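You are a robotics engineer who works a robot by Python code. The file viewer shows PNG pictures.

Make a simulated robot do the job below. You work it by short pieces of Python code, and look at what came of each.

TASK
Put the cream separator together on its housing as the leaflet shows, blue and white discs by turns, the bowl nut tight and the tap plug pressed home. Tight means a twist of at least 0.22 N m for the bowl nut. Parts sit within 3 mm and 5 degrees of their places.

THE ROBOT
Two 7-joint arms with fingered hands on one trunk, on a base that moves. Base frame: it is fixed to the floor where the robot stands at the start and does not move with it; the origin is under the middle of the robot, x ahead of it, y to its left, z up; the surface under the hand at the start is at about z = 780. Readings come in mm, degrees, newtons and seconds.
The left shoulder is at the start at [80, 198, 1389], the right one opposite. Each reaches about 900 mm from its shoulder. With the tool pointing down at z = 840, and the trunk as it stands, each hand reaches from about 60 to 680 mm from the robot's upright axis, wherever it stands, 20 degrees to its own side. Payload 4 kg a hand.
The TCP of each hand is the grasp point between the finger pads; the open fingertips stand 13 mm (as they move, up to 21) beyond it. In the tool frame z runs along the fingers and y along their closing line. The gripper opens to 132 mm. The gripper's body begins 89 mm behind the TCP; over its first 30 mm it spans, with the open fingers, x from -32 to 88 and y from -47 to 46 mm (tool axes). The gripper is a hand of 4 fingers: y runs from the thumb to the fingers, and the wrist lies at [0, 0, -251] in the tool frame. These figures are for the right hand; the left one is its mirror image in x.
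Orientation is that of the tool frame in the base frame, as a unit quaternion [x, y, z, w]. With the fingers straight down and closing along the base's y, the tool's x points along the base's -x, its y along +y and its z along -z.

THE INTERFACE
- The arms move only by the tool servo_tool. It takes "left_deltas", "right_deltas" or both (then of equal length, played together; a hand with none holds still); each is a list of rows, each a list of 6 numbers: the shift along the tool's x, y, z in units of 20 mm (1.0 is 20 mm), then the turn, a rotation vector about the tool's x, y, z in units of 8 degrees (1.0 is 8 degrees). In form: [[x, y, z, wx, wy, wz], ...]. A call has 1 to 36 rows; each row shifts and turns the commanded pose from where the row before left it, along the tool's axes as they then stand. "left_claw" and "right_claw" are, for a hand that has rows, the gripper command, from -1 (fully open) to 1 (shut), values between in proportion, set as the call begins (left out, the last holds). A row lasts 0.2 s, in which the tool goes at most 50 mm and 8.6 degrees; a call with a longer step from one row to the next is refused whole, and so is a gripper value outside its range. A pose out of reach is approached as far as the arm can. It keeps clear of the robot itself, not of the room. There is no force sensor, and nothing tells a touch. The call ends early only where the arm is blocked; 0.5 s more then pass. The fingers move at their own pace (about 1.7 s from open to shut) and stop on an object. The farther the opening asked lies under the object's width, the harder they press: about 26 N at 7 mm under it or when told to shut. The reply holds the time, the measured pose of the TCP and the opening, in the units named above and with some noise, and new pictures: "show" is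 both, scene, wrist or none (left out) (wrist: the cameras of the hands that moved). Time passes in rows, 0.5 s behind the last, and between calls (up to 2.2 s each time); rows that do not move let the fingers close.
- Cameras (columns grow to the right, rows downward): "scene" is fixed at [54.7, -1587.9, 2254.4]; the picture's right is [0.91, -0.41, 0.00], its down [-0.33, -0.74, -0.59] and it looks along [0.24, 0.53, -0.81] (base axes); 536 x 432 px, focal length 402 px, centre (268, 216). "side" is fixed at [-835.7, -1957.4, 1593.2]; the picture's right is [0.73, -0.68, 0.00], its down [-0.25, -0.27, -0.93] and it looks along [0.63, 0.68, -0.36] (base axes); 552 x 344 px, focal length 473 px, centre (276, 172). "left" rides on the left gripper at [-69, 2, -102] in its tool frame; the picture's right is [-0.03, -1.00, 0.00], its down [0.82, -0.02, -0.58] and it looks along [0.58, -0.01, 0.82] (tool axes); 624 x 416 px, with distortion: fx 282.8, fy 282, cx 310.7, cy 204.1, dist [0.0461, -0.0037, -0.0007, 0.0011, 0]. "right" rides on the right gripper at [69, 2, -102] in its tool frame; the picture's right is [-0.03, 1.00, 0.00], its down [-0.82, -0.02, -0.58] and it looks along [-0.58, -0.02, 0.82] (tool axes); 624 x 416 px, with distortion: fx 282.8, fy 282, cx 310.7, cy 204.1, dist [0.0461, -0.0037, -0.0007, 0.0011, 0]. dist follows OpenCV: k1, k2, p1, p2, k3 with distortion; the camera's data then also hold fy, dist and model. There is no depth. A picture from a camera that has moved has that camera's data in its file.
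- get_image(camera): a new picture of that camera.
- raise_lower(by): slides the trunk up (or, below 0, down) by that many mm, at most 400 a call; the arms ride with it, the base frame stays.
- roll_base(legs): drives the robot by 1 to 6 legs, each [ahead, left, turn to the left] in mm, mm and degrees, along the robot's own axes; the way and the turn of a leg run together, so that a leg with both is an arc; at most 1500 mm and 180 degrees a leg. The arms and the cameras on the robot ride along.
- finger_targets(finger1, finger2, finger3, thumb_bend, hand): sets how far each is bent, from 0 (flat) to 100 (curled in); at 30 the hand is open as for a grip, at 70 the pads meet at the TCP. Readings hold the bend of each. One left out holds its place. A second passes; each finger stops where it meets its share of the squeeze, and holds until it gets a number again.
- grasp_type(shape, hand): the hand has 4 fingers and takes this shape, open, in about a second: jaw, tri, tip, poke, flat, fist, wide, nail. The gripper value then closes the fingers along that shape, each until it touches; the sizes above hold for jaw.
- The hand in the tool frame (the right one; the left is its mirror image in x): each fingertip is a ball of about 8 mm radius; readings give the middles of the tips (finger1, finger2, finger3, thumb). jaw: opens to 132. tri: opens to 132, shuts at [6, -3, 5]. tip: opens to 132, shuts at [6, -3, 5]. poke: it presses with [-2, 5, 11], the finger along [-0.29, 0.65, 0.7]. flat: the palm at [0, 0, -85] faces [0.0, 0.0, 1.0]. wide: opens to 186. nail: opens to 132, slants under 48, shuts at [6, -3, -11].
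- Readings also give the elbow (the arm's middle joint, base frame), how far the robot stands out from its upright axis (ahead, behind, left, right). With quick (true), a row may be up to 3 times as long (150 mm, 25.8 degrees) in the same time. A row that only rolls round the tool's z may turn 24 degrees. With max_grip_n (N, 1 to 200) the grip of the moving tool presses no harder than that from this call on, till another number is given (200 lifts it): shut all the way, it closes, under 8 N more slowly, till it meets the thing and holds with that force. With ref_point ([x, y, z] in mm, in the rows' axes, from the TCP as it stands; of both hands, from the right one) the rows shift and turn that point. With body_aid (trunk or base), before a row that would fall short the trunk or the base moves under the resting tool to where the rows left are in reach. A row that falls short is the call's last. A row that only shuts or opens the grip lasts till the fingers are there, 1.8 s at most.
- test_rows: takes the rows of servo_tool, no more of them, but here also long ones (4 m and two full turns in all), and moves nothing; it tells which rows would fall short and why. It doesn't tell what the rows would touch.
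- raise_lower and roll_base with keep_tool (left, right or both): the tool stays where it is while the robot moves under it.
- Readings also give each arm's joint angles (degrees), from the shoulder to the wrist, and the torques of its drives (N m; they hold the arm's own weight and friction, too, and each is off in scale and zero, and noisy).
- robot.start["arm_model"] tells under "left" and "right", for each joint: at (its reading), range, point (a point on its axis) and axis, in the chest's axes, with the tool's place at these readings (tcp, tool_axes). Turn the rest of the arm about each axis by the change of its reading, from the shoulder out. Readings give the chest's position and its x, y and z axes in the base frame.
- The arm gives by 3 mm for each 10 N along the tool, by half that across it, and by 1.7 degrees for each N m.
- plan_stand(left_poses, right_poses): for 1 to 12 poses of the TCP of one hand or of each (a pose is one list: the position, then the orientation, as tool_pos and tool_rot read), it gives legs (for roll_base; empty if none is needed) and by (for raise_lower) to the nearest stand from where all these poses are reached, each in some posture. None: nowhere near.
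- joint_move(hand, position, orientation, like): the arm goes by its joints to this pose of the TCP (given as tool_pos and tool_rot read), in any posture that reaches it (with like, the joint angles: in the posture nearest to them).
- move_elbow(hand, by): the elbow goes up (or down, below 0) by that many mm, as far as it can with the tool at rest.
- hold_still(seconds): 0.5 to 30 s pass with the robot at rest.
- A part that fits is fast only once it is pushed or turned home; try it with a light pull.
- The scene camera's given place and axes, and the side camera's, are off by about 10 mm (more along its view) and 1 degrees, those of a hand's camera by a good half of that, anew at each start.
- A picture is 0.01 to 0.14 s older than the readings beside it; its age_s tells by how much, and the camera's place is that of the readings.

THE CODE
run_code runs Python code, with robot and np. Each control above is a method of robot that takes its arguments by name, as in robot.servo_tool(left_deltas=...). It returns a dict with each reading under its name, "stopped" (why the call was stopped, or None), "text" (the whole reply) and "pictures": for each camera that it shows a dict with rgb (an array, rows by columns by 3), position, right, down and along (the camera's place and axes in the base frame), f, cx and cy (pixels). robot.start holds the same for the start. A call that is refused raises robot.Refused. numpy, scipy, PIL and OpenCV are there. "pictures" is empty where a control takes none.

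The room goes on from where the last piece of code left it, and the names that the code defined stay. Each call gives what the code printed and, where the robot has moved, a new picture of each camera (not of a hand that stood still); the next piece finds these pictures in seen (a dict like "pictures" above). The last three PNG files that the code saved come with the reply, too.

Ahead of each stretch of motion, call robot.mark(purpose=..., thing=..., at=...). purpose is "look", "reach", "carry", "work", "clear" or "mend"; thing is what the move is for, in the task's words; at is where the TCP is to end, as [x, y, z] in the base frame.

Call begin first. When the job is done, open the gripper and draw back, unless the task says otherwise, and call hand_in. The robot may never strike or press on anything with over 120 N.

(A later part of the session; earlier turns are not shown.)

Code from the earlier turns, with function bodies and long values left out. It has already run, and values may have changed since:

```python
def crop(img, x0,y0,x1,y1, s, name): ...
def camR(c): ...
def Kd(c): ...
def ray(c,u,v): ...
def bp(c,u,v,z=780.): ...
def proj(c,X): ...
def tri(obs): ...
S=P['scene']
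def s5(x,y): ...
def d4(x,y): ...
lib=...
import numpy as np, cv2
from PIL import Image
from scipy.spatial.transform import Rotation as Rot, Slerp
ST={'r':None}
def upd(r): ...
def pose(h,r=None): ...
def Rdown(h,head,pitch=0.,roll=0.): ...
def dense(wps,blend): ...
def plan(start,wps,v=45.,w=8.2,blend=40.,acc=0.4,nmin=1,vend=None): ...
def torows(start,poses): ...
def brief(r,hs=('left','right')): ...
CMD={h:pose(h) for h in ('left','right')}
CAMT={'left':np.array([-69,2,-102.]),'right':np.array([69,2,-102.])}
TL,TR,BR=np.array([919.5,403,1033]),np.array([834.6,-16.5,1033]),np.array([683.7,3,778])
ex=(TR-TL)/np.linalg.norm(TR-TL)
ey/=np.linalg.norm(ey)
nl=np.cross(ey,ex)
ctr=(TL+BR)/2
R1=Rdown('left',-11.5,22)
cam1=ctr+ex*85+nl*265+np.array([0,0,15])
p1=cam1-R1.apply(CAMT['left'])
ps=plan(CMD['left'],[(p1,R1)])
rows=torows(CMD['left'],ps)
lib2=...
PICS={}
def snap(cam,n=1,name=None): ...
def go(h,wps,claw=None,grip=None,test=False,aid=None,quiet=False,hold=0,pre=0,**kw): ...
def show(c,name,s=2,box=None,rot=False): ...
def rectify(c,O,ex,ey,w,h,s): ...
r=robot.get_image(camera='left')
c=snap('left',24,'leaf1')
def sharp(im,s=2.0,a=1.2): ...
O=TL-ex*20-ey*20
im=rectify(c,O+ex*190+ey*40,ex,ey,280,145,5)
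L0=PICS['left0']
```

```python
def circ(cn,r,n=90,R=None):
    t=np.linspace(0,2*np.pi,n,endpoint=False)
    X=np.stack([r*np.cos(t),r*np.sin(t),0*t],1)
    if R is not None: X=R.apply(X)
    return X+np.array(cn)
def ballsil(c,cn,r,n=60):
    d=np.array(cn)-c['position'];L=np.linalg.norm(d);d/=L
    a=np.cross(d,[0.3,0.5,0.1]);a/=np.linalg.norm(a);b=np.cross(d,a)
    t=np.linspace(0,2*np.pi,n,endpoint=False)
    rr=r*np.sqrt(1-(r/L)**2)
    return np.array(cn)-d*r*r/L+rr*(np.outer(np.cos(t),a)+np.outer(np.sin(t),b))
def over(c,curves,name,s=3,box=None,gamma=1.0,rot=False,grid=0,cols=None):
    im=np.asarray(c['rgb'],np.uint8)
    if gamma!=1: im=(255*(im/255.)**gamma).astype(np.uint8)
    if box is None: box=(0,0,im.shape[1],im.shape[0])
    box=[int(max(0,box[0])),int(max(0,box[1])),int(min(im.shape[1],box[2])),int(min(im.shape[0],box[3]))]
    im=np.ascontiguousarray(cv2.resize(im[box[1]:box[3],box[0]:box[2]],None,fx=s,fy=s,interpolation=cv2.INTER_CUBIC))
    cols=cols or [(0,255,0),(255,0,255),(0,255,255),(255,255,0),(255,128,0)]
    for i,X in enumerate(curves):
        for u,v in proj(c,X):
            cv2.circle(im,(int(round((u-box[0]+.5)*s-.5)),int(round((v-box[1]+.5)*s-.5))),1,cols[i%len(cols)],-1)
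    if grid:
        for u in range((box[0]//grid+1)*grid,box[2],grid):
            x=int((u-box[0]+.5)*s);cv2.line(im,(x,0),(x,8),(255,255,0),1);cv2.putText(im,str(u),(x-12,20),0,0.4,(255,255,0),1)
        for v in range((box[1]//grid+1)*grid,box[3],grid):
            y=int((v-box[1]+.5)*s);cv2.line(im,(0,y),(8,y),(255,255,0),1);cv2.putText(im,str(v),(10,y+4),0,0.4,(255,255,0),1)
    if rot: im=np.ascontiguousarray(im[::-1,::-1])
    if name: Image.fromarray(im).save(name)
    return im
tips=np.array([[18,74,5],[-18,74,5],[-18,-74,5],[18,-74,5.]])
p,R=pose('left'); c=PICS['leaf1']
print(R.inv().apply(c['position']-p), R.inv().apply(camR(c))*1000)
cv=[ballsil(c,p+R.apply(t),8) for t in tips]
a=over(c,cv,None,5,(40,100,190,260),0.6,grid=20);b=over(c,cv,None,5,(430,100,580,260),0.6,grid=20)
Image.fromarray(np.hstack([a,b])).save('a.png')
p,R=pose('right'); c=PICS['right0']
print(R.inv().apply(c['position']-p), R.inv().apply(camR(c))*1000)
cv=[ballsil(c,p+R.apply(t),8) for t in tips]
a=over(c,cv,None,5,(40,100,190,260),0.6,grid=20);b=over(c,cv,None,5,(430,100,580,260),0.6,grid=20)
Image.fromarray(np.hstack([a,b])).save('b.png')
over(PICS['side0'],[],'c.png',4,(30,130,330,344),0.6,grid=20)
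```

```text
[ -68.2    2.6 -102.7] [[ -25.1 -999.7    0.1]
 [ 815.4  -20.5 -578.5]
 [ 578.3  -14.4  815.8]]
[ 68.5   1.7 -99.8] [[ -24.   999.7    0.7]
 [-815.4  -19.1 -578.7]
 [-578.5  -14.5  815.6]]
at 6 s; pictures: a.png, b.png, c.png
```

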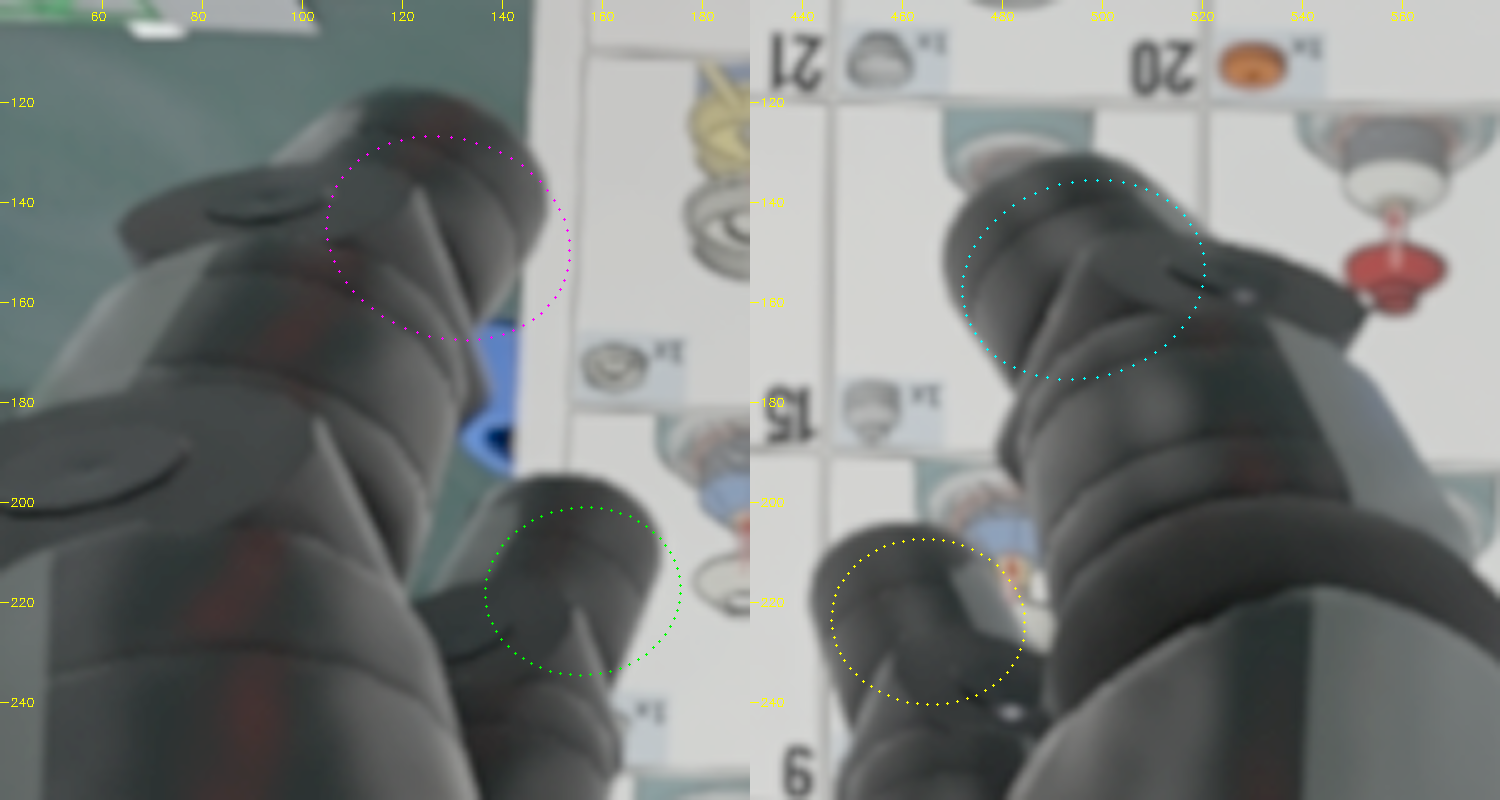

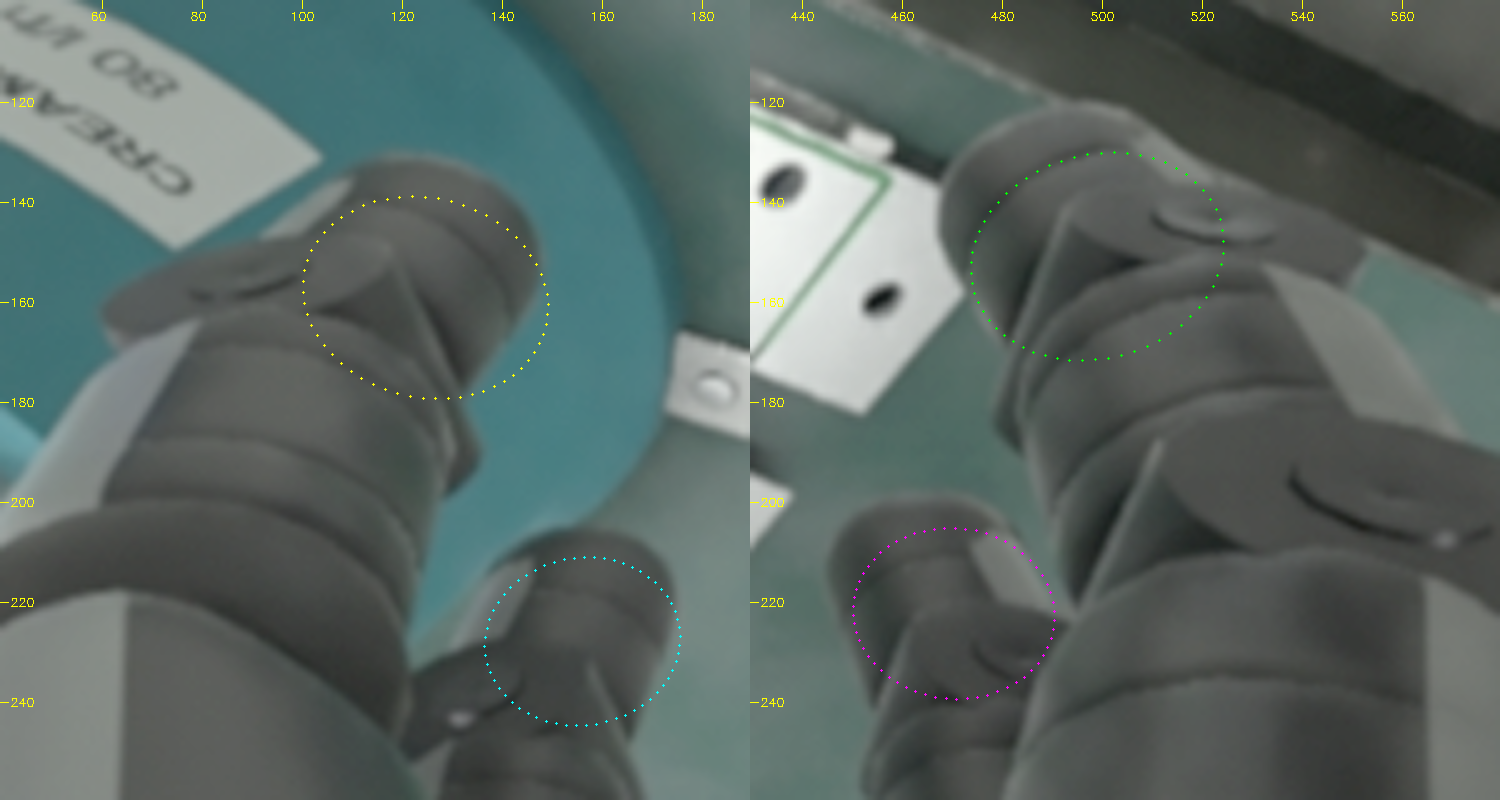

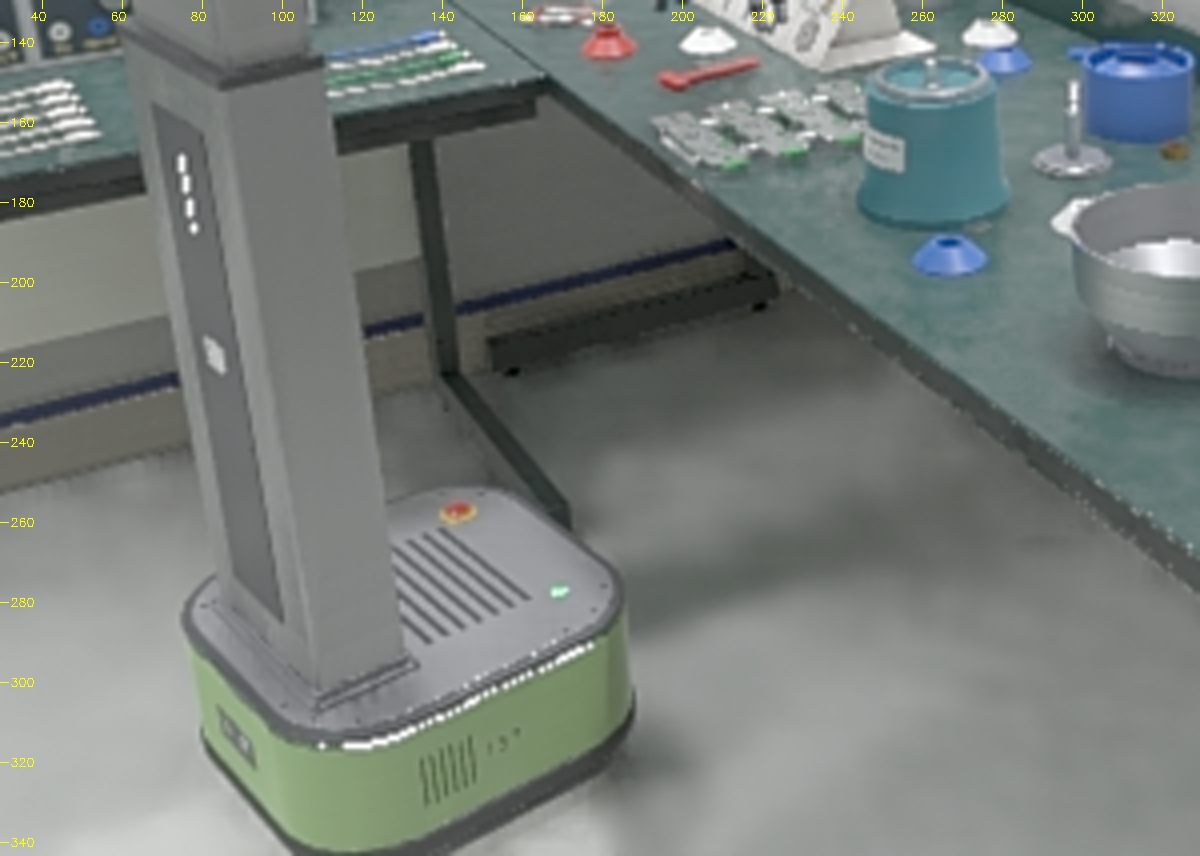

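```python
from scipy.optimize import least_squares
AM=robot.start['arm_model']
def fk(h,q,chest=None):
    m=AM[h];T=np.eye(4);pts=[]
    for i in range(7):
        a=np.array(m['axis'][i]);a/=np.linalg.norm(a);p=np.array(m['point'][i])
        pts.append(T[:3,:3]@p+T[:3,3])
        Rm=cv2.Rodrigues(a*np.radians(q[i]-m['at'][i]))[0]
        A=np.eye(4);A[:3,:3]=Rm;A[:3,3]=p-Rm@p
        T=T@A
    tcp=T[:3,:3]@np.array(m['tcp'])+T[:3,3];Rm=T[:3,:3]@np.array(m['tool_axes']).T
    pts=np.array(pts+[tcp])
    if chest is not None:
        cp,hd=chest;Rz=Rot.from_euler('z',hd,degrees=True).as_matrix()
        pts=pts@Rz.T+cp;Rm=Rz@Rm
    return pts,Rm
def chest_now():
    r=ST['r'];return np.array(r['chest position']),r['robot x, y, heading'][2]
def ik(h,p,R,chest,q0=None,margin=3):
    m=AM[h];lo=np.array(m['range'])[:,0]+margin;hi=np.array(m['range'])[:,1]-margin
    q0=np.clip(np.array(ST['r'][h+'_joint angles'] if q0 is None else q0,float),lo+.1,hi-.1)
    Rm0=R.as_matrix()
    def f(q):
        pts,Rm=fk(h,q,chest)
        return np.concatenate([pts[-1]-p,200*cv2.Rodrigues(Rm@Rm0.T)[0].ravel(),0.01*(q-q0)])
    s=least_squares(f,q0,bounds=(lo,hi),max_nfev=60)
    e=f(s.x);return s.x,np.linalg.norm(e[:3]),np.degrees(np.linalg.norm(e[3:6])/200)
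pts,Rm=fk('left',ST['r']['left_joint angles'],chest_now());print(pts,pose('left')[0])
# feature crops
over(PICS['left0'],[],'a.png',5,(420,10,624,260),grid=10)
over(PICS['leaf1'],[],'b.png',7,(0,0,180,130),grid=10)
over(PICS['right0'],[],'c.png',5,(215,60,490,400),grid=10)
```

```text
[[  79.9  197.2 1489.2]
 [  80.1  197.2 1389.1]
 [ 153.4  192.5 1238.1]
 [ 277.7  184.4 1119.9]
 [ 381.   177.7 1131.1]
 [ 566.4  165.8 1223.4]
 [ 592.2  160.4 1158.5]
 [ 659.2  146.4  990.5]] [660.3 147.4 987.8]
at 6 s; pictures: a.png, b.png, c.png
```

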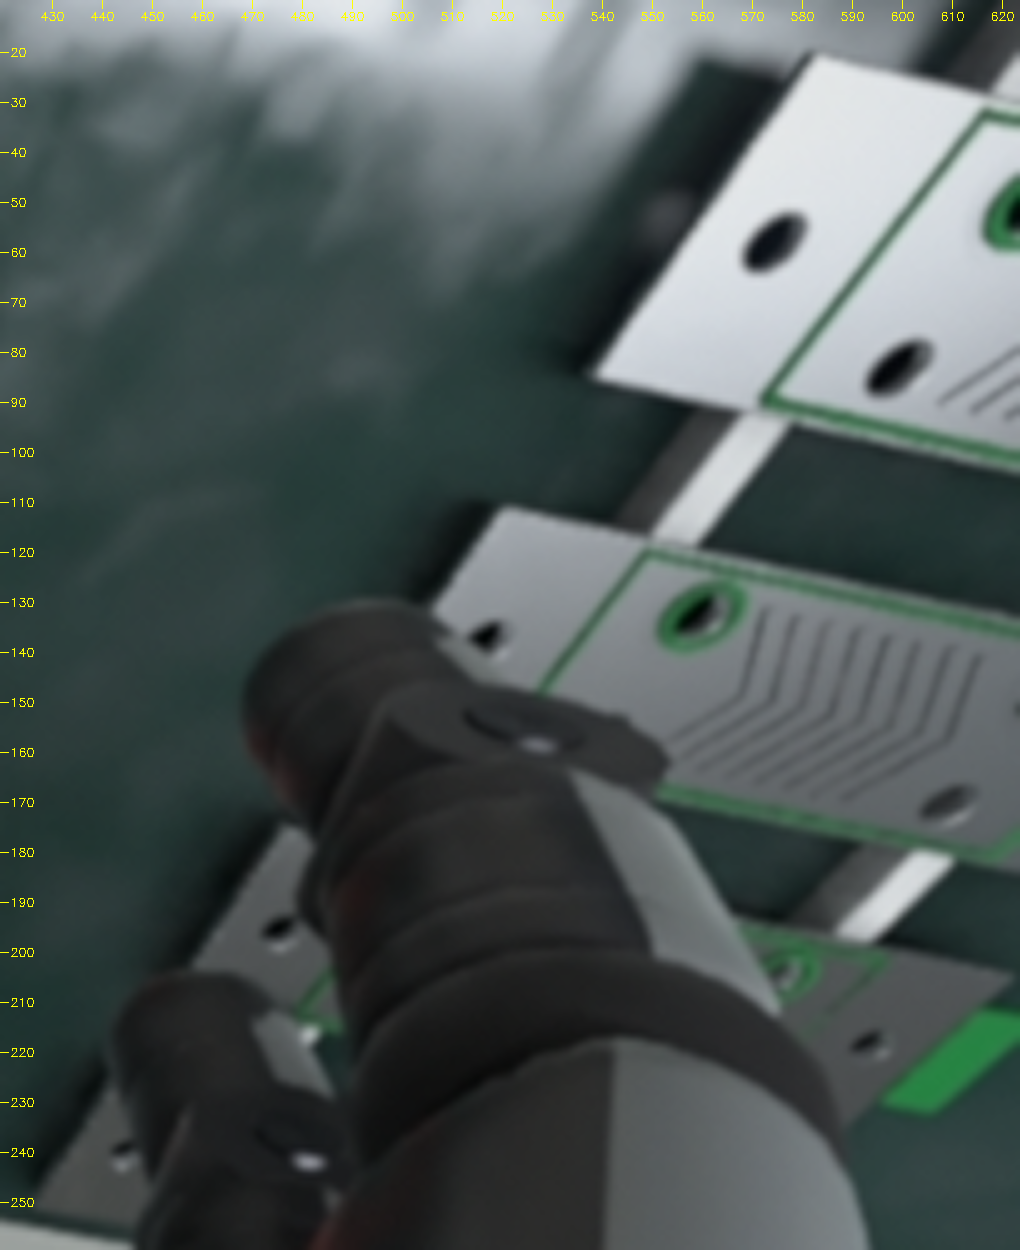

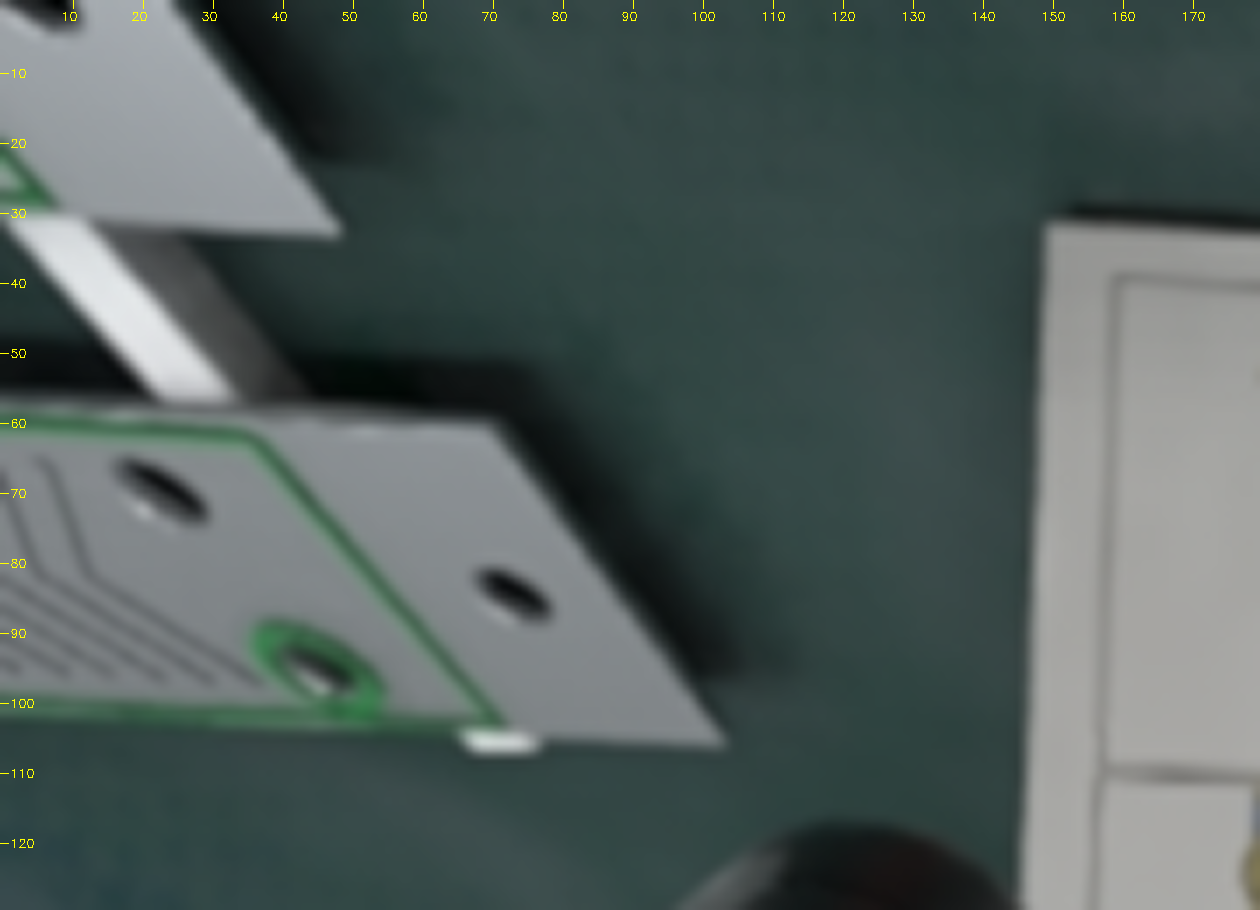

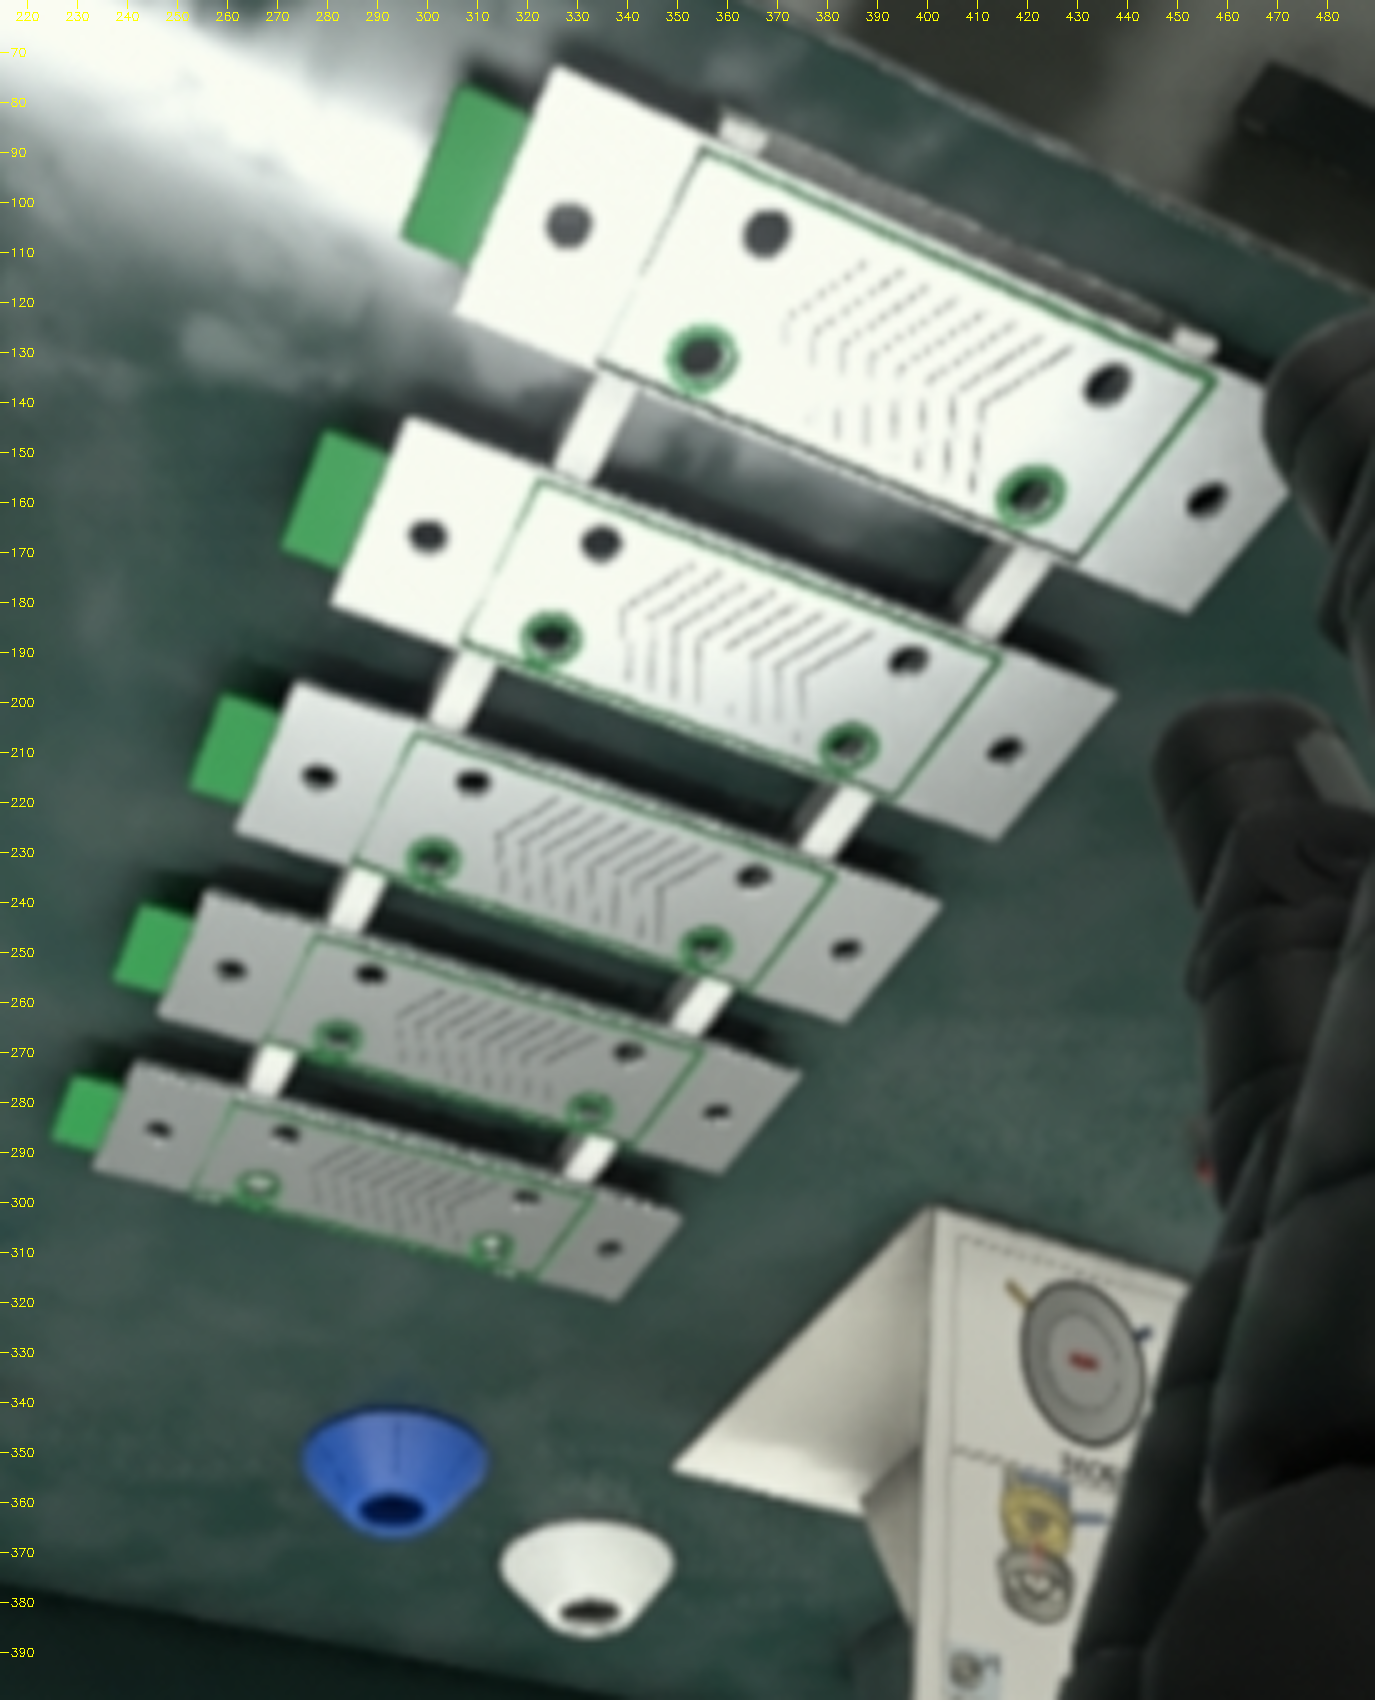

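```python
OBS=[]  # (pic,name,u,v,sigma)
CAMOF={'left0':'left','leaf1':'left','right0':'right','scene0':'scene','side0':'side'}
def addobs(pic,org,s,d,sig=0.4):
    for k,(x,y) in d.items(): OBS.append((pic,k,org[0]+x/s-.5,org[1]+y/s-.5,sig))
addobs('right0',(215,60),5,{'P0Rn':(555,63),'P0Rf':(453,312),'P0Lf':(1187,615),'P1Rn':(408,415),'P1Rf':(329,604),'P1Ln':(1119,694),'P1Lf':(997,843),
'P2Rn':(296,680),'P2Rf':(233,830),'P2Ln':(944,904),'P2Lf':(845,1026),'P3Rn':(206,888),'P3Rf':(156,1015),'P3Ln':(804,1074),'P3Lf':(721,1175),
'P4Rn':(135,1060),'P4Rf':(91,1168),'P4Ln':(685,1216),'P4Lf':(615,1303),'P0Lh':(1207,499),'P1Lh':(1005,749),'P2Lh':(846,949),'P3Lh':(716,1111),'P4Lh':(609,1248),
'P0Rh':(568,225),'P1Rh':(428,536),'P2Rh':(319,776),'P3Rh':(231,969),'P4Rh':(158,1129),'leafBR':(930,1207),'leafT':(1084,1361),'bluefar':(392,1509),'whitefar':(590,1611)})
addobs('left0',(420,10),5,{'P0Lh':(123,1156),'P1Lh':(279,933),'P2Lh':(488,638),'P3Lh':(775,242),'P3Lf':(812,52),'P3Ln':(590,377),'P2Lf':(503,505),'P0Ln':(36,1208),'P1Rf':(1015,975),'P1Rh':(869,1046)})
addobs('left0',(0,0),3,{'whitemid':(727,111),'redtop':(515,467),'plugtip':(1145,151),'plugT':(1058,526),'tablecorner':(680,668)},0.7)
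addobs('leaf1',(0,0),7,{'P4Ln':(495,419),'P4Lf':(728,747),'P4Lh':(513,596),'P3Lf':(346,238),'leafBR':(1046,221)})
addobs('leaf1',(0,0),1,{'leafT':(215.1,73.6),'leafBL':(609.5,43.5)},0.6)
addobs('scene0',(190,20),5,{'spindle':(311,750),'basetop':(521,760),'yellowtop':(785,817),'nut':(653,831),'blue1':(272,1000),'whitefar':(567,461),'bluefar':(554,535),'whitemid':(219,400),'hoodtop':(532,306),'leafTL':(366,64),'leafTR':(459,287),'leafBR':(321,517),'leafBL':(246,288),'bluespout':(607,610),'plugtip':(255,481),'leafT':(321,463),'P4Lf':(407,549),'P4Ln':(358,555),'P3Lf':(335,559),'P3Ln':(286,565),'P4Rf':(451,675),'P0Rn':(90,738),'P2Ln':(213,578)},0.6)
addobs('side0',(150,70),4,{'spindle':(451,299),'basetop':(593,322),'yellowtop':(789,341),'nut':(694,387),'blue1':(468,482),'whitefar':(510,262),'bluefar':(524,290),'whitemid':(228,270),'hoodtop':(444,192),'leafTL':(292,59),'leafTR':(428,108),'leafBR':(337,307),'bluespout':(590,293),'plugtip':(279,302),'redtop':(129,264),'leafT':(329,271),'tablecorner':(68,316),'P0Ln':(171,358)},0.6)
CAL={k:np.zeros(6) for k in ('left','right','scene','side')}
def corr(c,x):
    """x: shift (mm) and turn (deg) in the camera's own axes"""
    Rc=camR(c);d=dict(c);d['position']=np.array(c['position'])+Rc.T@x[:3]
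    R2=(Rc.T@cv2.Rodrigues(np.radians(x[3:]))[0]).T
    d['right'],d['down'],d['along']=R2;return d
def fproj(c,X):
    Y=(np.atleast_2d(X)-c['position'])@camR(c).T
    K,d=Kd(c); x=Y[:,0]/Y[:,2];y=Y[:,1]/Y[:,2];r2=x*x+y*y
    k=1+d[0]*r2+d[1]*r2*r2
    return np.stack([K[0,0]*(x*k+2*d[2]*x*y+d[3]*(r2+2*x*x))+K[0,2],K[1,1]*(y*k+d[2]*(r2+2*y*y)+2*d[3]*x*y)+K[1,2]],1)
def C(n): return corr(PICS[n],CAL[CAMOF[n]])
def BA():
    pics=sorted({o[0] for o in OBS});cams=list(CAL)
    names=sorted({o[1] for o in OBS});pl=[n for n in names if n[0]=='P' and n[1].isdigit()]
    free=[n for n in names if n not in pl and sum(o[1]==n for o in OBS)>1]
    X0=[tri([(C(o[0]),o[2],o[3]) for o in OBS if o[1]==n])[0] for n in free]
    x0=np.concatenate([np.concatenate([CAL[k] for k in cams]),np.zeros(6*len(pics)),[375,-170,793,-11,70,160,50,130],np.ravel(X0)])
    def unpack(x):
        cal={k:x[6*i:6*i+6] for i,k in enumerate(cams)};o=24
        dp={k:x[o+6*i:o+6*i+6] for i,k in enumerate(pics)};o+=6*len(pics)
        g=x[o:o+8];o+=8
        Xs={n:x[o+3*i:o+3*i+3] for i,n in enumerate(free)}
        a=np.radians(g[3]);eu=np.array([np.cos(a),np.sin(a),0]);ev=np.array([-np.sin(a),np.cos(a),0])
        for n in pl:
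            sg=1 if n[2]=='L' else -1
            Xs[n]=g[:3]+eu*(int(n[1])*g[4]+{'n':-.5,'f':.5,'h':0}[n[3]]*g[6])+ev*sg*(g[7] if n[3]=='h' else g[5])/2
        return cal,dp,g,Xs
    def f(x,rep=False):
        cal,dp,g,Xs=unpack(x);res=[]
        for pc in pics:
            oo=[o for o in OBS if o[0]==pc and o[1] in Xs]
            c=corr(corr(PICS[pc],dp[pc]),cal[CAMOF[pc]])
            e=fproj(c,np.array([Xs[o[1]] for o in oo]))-np.array([o[2:4] for o in oo])
            if rep: print(pc,'rms',np.sqrt((e**2).mean()).round(2),[(o[1],ee.round(1).tolist()) for o,ee in zip(oo,e) if np.abs(ee).max()>0.9])
            res.append((e/np.array([o[4] for o in oo])[:,None]).ravel())
            res.append(dp[pc]/np.array([.3,.3,.3,.05,.05,.05]))
        for k in cams: res.append(cal[k]/(np.array([3,3,4,.4,.4,.4]) if k in('left','right') else np.array([8,8,15,.8,.8,.8])))
        if 'tablecorner' in Xs: res.append([(Xs['tablecorner'][2]-780)/3])
        return np.concatenate(res)
    s=least_squares(f,x0,loss='soft_l1',f_scale=2.)
    cal,dp,g,Xs=unpack(s.x);f(s.x,True)
    sd=np.sqrt(np.diag(np.linalg.inv(s.jac.T@s.jac)))
    for i,k in enumerate(cams): print(k,np.round(cal[k],2).tolist(),'+-',np.round(sd[6*i:6*i+6],2).tolist());CAL[k]=cal[k].copy()
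    print(g)
    return Xs
XS=BA()
for k,v in XS.items():
    if k[0]!='P': print(k,v)
```

```text
leaf1 rms 0.4 [('P4Ln', [-0.4, 1.2])]
left0 rms 0.35 []
right0 rms 0.28 [('P4Rn', [-0.3, 1.0])]
scene0 rms 0.34 [('leafT', [-0.1, -1.7])]
side0 rms 0.25 []
left [0.2, 3.14, 0.38, -0.26, 0.11, -0.52] +- [1.15, 1.95, 1.79, 0.18, 0.17, 0.17]
right [0.63, 2.63, -1.61, 0.12, -0.21, 0.12] +- [2.12, 2.07, 2.69, 0.12, 0.16, 0.19]
scene [1.1, 2.26, 11.53, 0.05, -0.19, -0.03] +- [7.11, 7.06, 11.27, 0.21, 0.22, 0.28]
side [-1.94, -0.36, -5.19, -0.12, 0.22, 0.7] +- [7.05, 7.55, 11.37, 0.18, 0.17, 0.34]
[ 388.9 -139.3  793.   -10.9   77.2  191.1   52.5  160.3]
basetop [ 673.1 -498.2  880.1]
blue1 [ 383.6 -595.5  794.8]
bluefar [ 883.6 -163.2  799.3]
bluespout [ 865.1 -309.2  828. ]
hoodtop [1002.   133.6  856.6]
leafBL [761.4 408.3 777.8]
leafBR [675.  -12.2 781.7]
leafT [703.8  45.  813.6]
leafTL [ 906.9  373.4 1040.4]
leafTR [ 826.   -36.1 1039.3]
nut [ 791.2 -554.   782.1]
plugtip [634.8  68.1 782.9]
redtop [533.  279.4 813.2]
spindle [ 482.5 -463.3  944.5]
tablecorner [411.5 248.  775.9]
whitefar [950.5 -63.3 799.6]
whitemid [642.9 195.5 799. ]
yellowtop [ 882.4 -625.8  835.8]
at 6 s; pictures: none, as the robot has not moved
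```

```python
S=C('scene0');D=C('side0')
HB=-11.0
EU=np.array([np.cos(np.radians(HB)),np.sin(np.radians(HB)),0]);EV=np.array([-EU[1],EU[0],0]);EZ=np.array([0,0,1.])
def uv(p): return np.array([p@EU,p@EV,p[2]])
def xy(u,v,z=0): return EU*u+EV*v+EZ*z
X,e=tri([(S,171,198),(D,144,257.5)]);print('estop',X,e)
for a in [(110,301),(131,293),(86,275)]: print('col',bp(D,*a,X[2]-10))
print('leg foot',uv(bp(D,171,256,60)),uv(bp(D,142,222,60)),uv(bp(C('right0'),468,73,60)),uv(bp(S,203,186,50)))
print('bench foot',uv(bp(D,157,222,0)),uv(bp(D,219,205,0)))
L0=C('left0')
print('edge',[uv(bp(L0,*a)) for a in [(226,223),(440,255),(620,289),(213,410)]])
print('col front',[bp(L0,*a,z) for a,z in [((306,240),240),((362,246),240)]])
PART={}
for k,a in {'base':(517,833,790),'bluecover':(653,688,858),'yellowcone':(785,817,838),'whitecover':(768,972,820),'white1':(469,966,799),'blue1':(272,1000,799),'blue2':(606,988,799),'whitefar':(567,461,799),'bluefar':(554,535,799),'hood':(532,306,857),'float':(473,272,795),'whitemid':(219,400,799),'blueleft':(258,213,799),'whiteleft':(138,206,799),'ring':(78,297,795),'nut':(653,831,790),'spindle':(311,750,944)}.items():
    PART[k]=bp(S,*s5(*a[:2]),a[2]);print(k,PART[k],uv(PART[k]))
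over(S,[],'a.png',6,(235,220,410,400),0.8,grid=10)
over(D,[],'b.png',7,(230,130,430,280),0.8,grid=10)
over(S,[],'c.png',4,(0,60,260,290),0.6,grid=10)
```

```text
estop [146.8 131.8 243.7] [array([-0.5, -0.3]), array([0.6, 0.3])]
col [-151.8  -82.4  233.7]
col [-51.2 -93.8 233.7]
col [-143.4  208.3  233.7]
leg foot [339.2 392.6  60. ] [331.3 937.7  60. ] [314.1 360.2  60. ] [331.1 375.7  50. ]
bench foot [453.9 994.8   0. ] [ 960.5 1004.7    0. ]
edge [array([359.1, 321.3, 780. ]), array([369.2,  -0.4, 780. ]), array([ 365.6, -307.5,  780. ]), array([-302.4,  316.1,  780. ])]
col front [array([-114.3,  130.8,  240. ]), array([-139.1, -100.1,  240. ])]
base [ 669. -508.  790.] [ 753.7 -371.   790. ]
bluecover [ 838.8 -450.   858. ] [ 909.3 -281.7  858. ]
yellowcone [ 881.6 -628.1  838. ] [ 985.2 -448.3  838. ]
whitecover [ 786.1 -764.4  820. ] [ 917.5 -600.3  820. ]
white1 [ 557.1 -636.2  799. ] [ 668.3 -518.2  799. ]
blue1 [ 382.6 -598.   799. ] [ 489.7 -514.   799. ]
blue2 [ 657.2 -708.2  799. ] [ 780.2 -569.8  799. ]
whitefar [951.8 -60.3 799. ] [945.8 122.5 799. ]
bluefar [ 884.6 -160.9  799. ] [899.   10.8 799. ]
hood [1002.1  132.3  857. ] [958.5 321.  857. ]
float [1010.  298.  795.] [934.5 485.2 795. ]
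whitemid [643.3 195.2 799. ] [594.3 314.3 799. ]
blueleft [818.9 511.6 799. ] [706.2 658.4 799. ]
whiteleft [689.5 586.9 799. ] [564.8 707.7 799. ]
ring [562.7 447.7 795. ] [466.9 546.8 795. ]
nut [ 787.2 -558.9  790. ] [ 879.4 -398.5  790. ]
spindle [ 482.8 -462.8  944. ] [ 562.2 -362.2  944. ]
at 6 s; pictures: a.png, b.png, c.png
```

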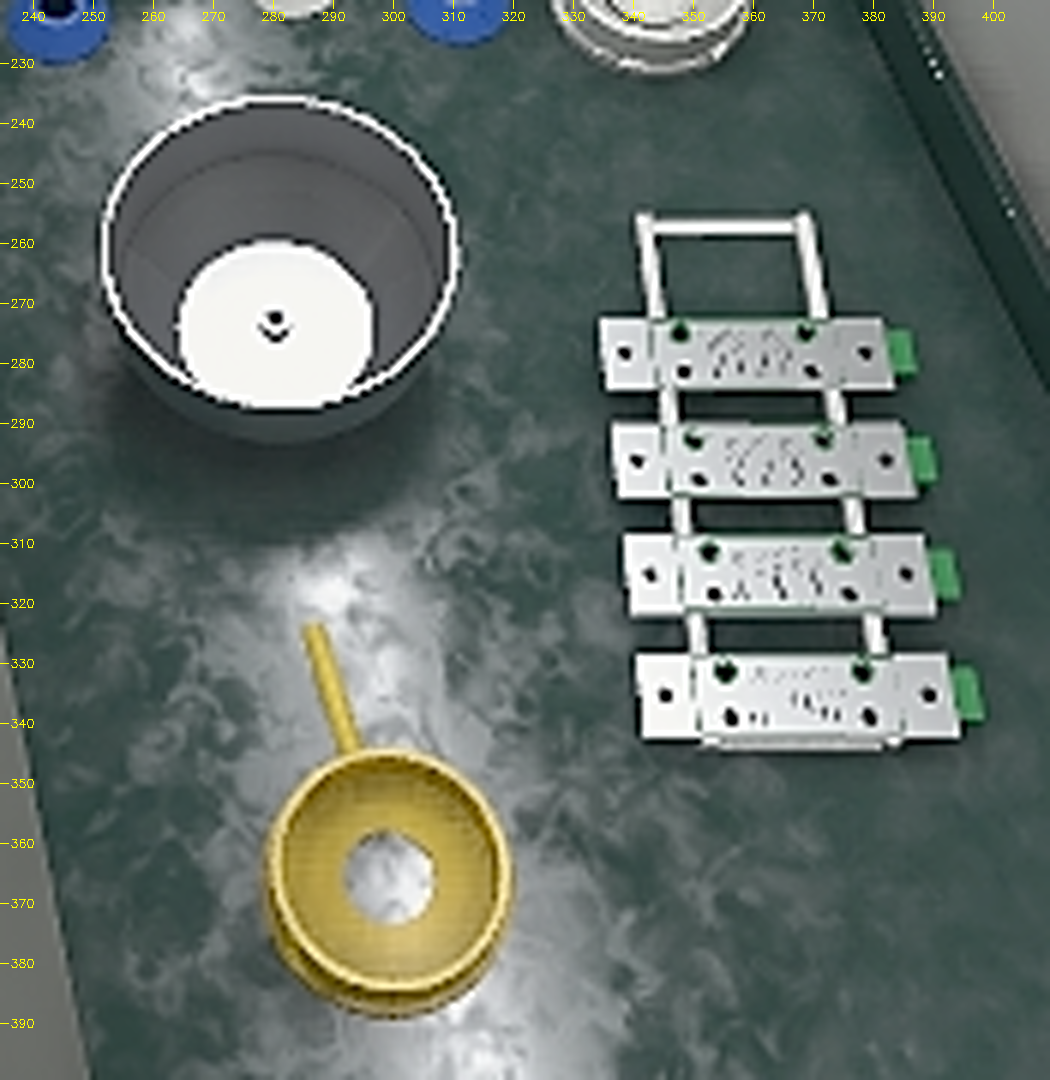

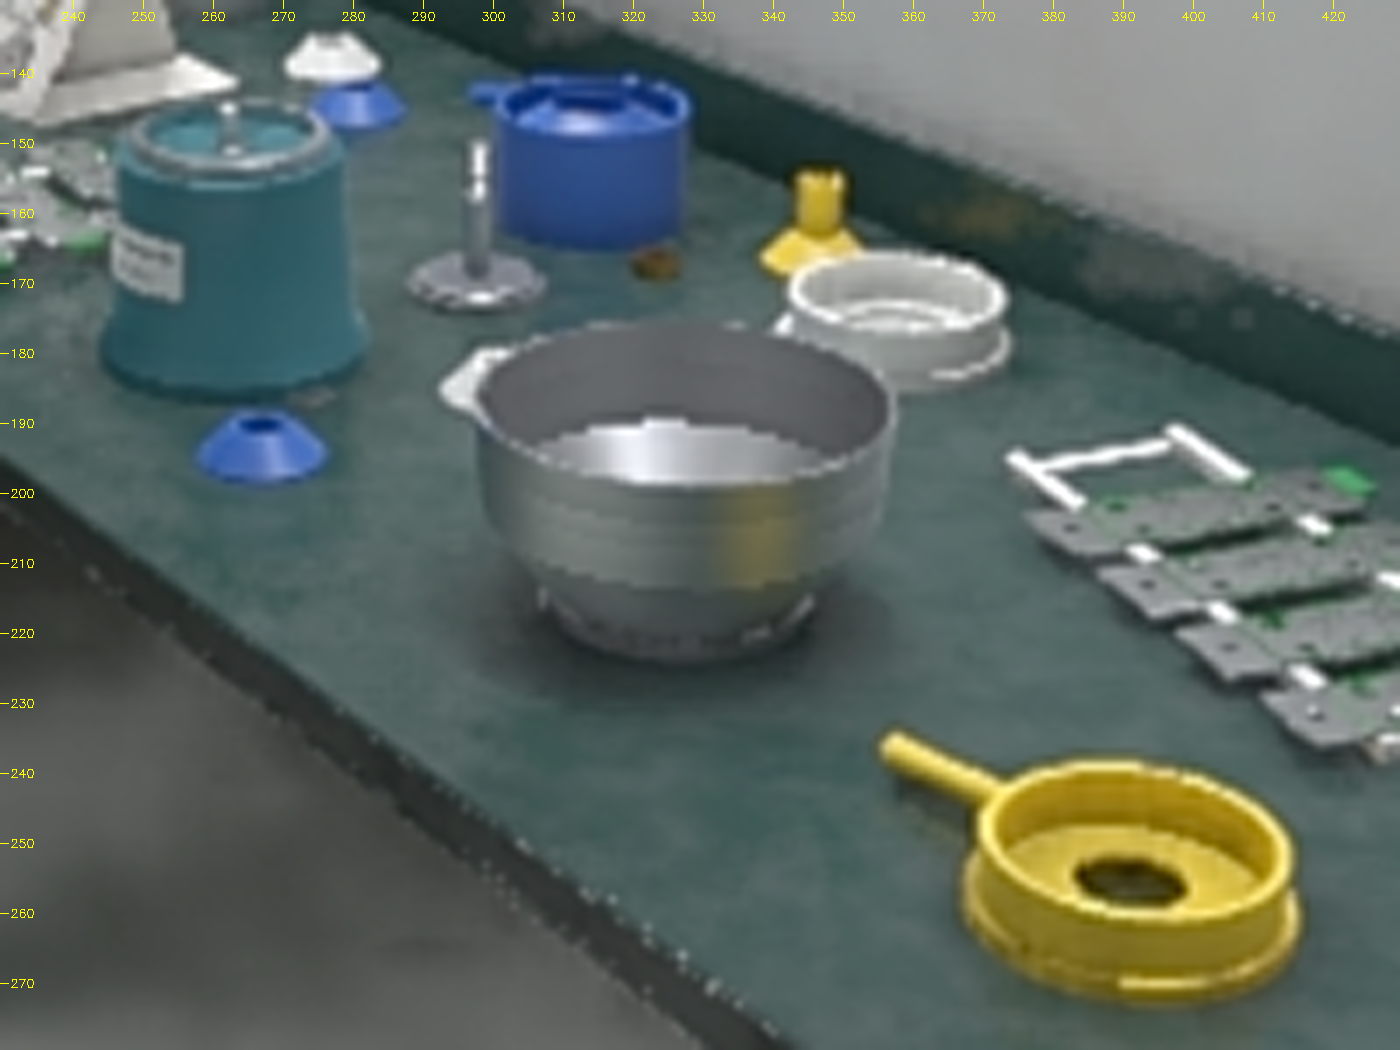

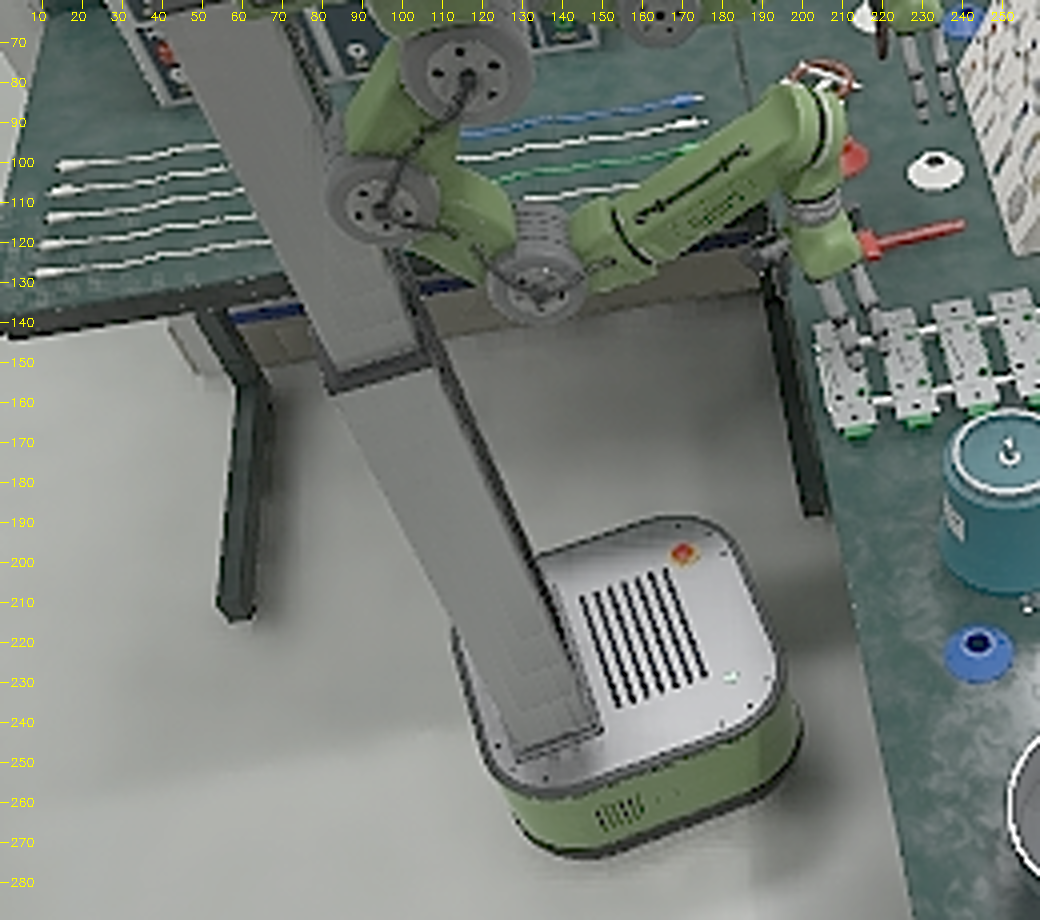

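```python
def look(h,name,n=6):
    snap(h,n,name);CAMOF[name]=h;return C(name)
robot.mark(purpose='reach',thing='rubber ring',at=[563,448,800])
p2=np.array([645,310,975.]);R2=Rdown('left',-8,20)
go('left',[(p2,R2)])
c=look('left','leaf2',10)
show(c,'a.png',2.5,rot=True)
```

```text
rows 6 err [-0.3  2.2  0.4] [-0.2 -0.2 -0.3]
t 7.5 stopped None base [2.7, 0.6, 0.0]
 left pos [644.7 312.2 975.4] z-axis [0.342, -0.052, -0.938] gap 131.8 bend [30.0, 30.0, 30.0, 30.0] J [15.0, 25.9, 9.2, 79.0, 148.7, 117.1, 29.5]
   tq [-1.04, 14.29, 10.47, 6.92, 0.28, -0.02, 0.05]
at 7 s; pictures: scene, left, side, a.png
```

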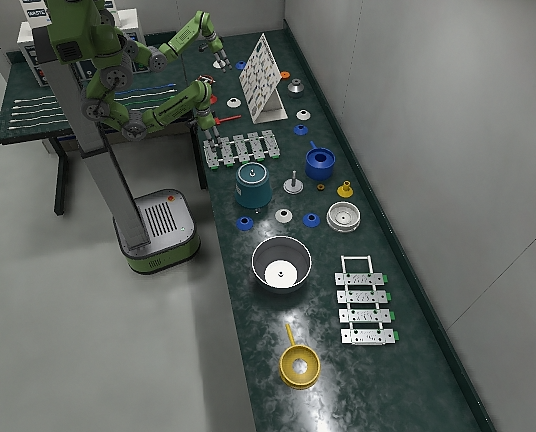

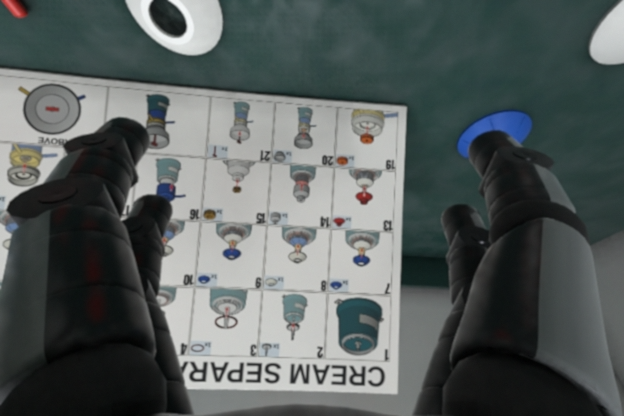

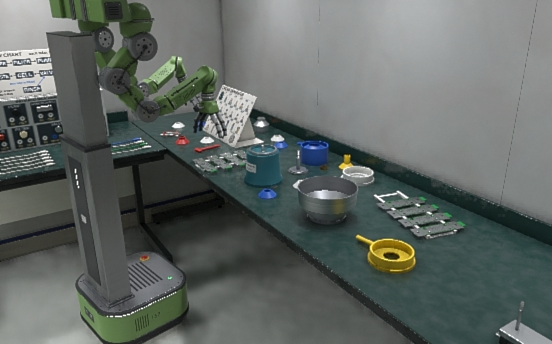

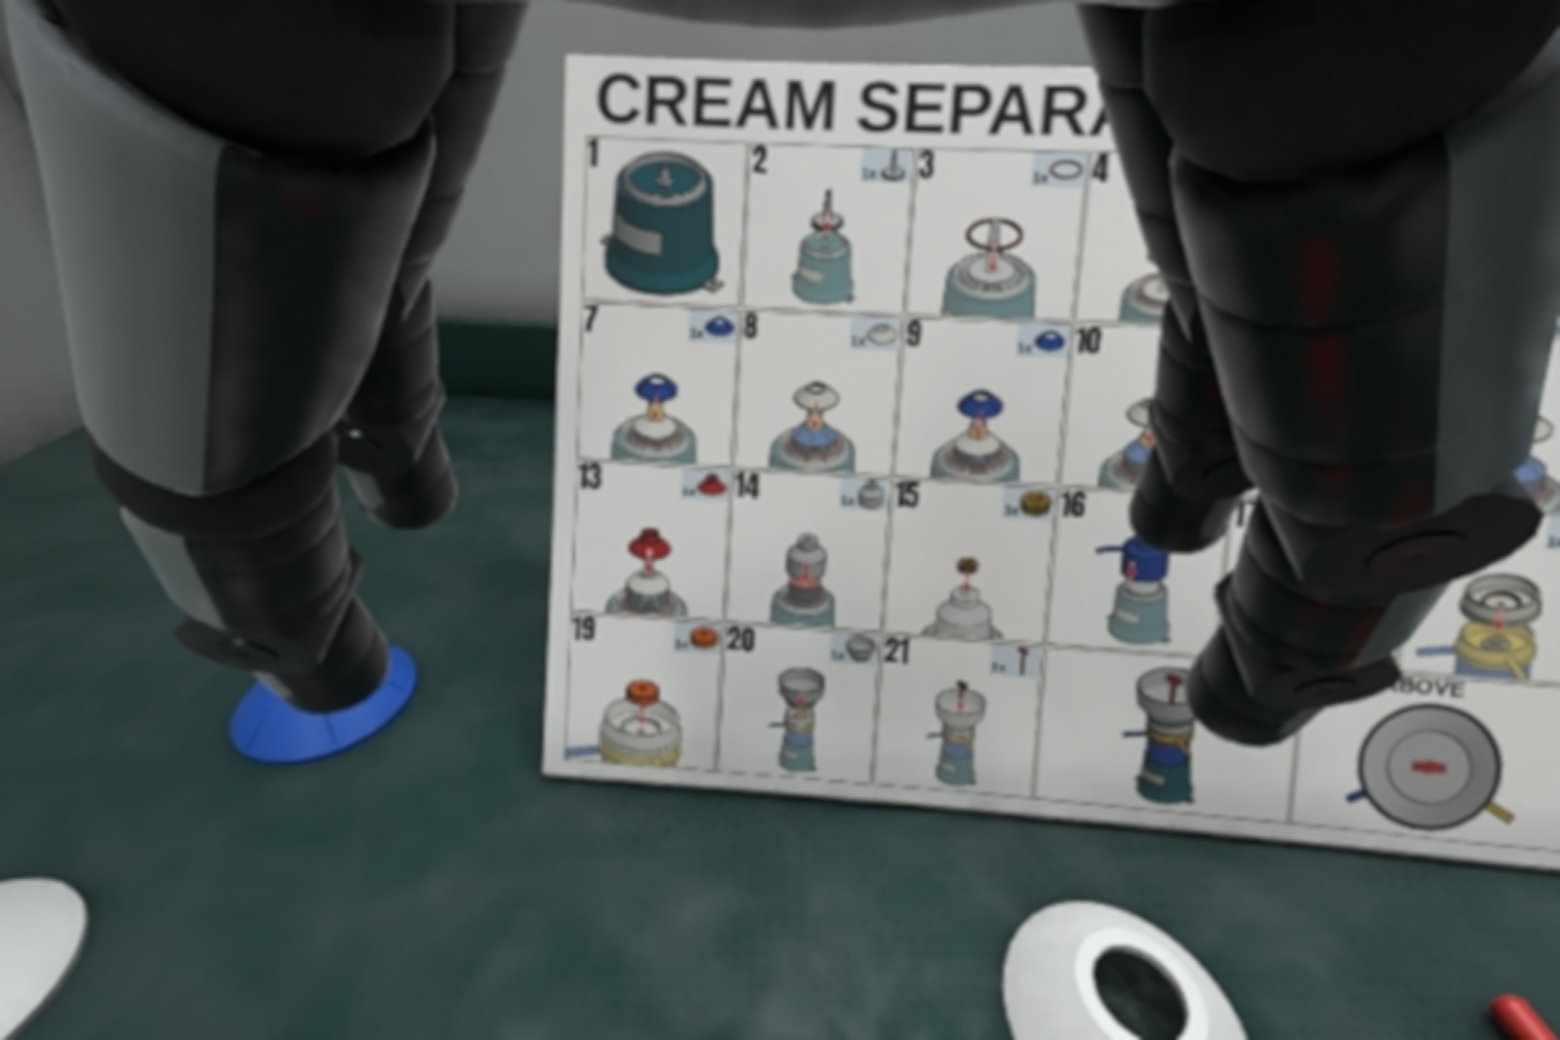

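```python
def topview(c,cn,half=80,s=4):
    # up = +x, left = +y
    im=rectify(c,np.array(cn)+[half,half,0],[0,-1,0],[-1,0,0],2*half,2*half,s)
    im=np.ascontiguousarray(im);m=int(half*s)
    cv2.drawMarker(im,(m,m),(0,255,0),0,12,1);return im
snap('scene',8,'scene1');CAMOF['scene1']='scene';snap('side',8,'side1');CAMOF['side1']='side'
cn=[563,448,794]
Image.fromarray(np.hstack([topview(C(n),cn,80,3) for n in('left0','scene1','side1')])).save('a.png')
over(C('leaf2'),[],'b.png',3,(0,0,430,230),grid=20)
over(C('leaf1'),[],'c.png',3,(130,20,624,260),grid=20)
```

```text
at 7 s; pictures: a.png, b.png, c.png
```

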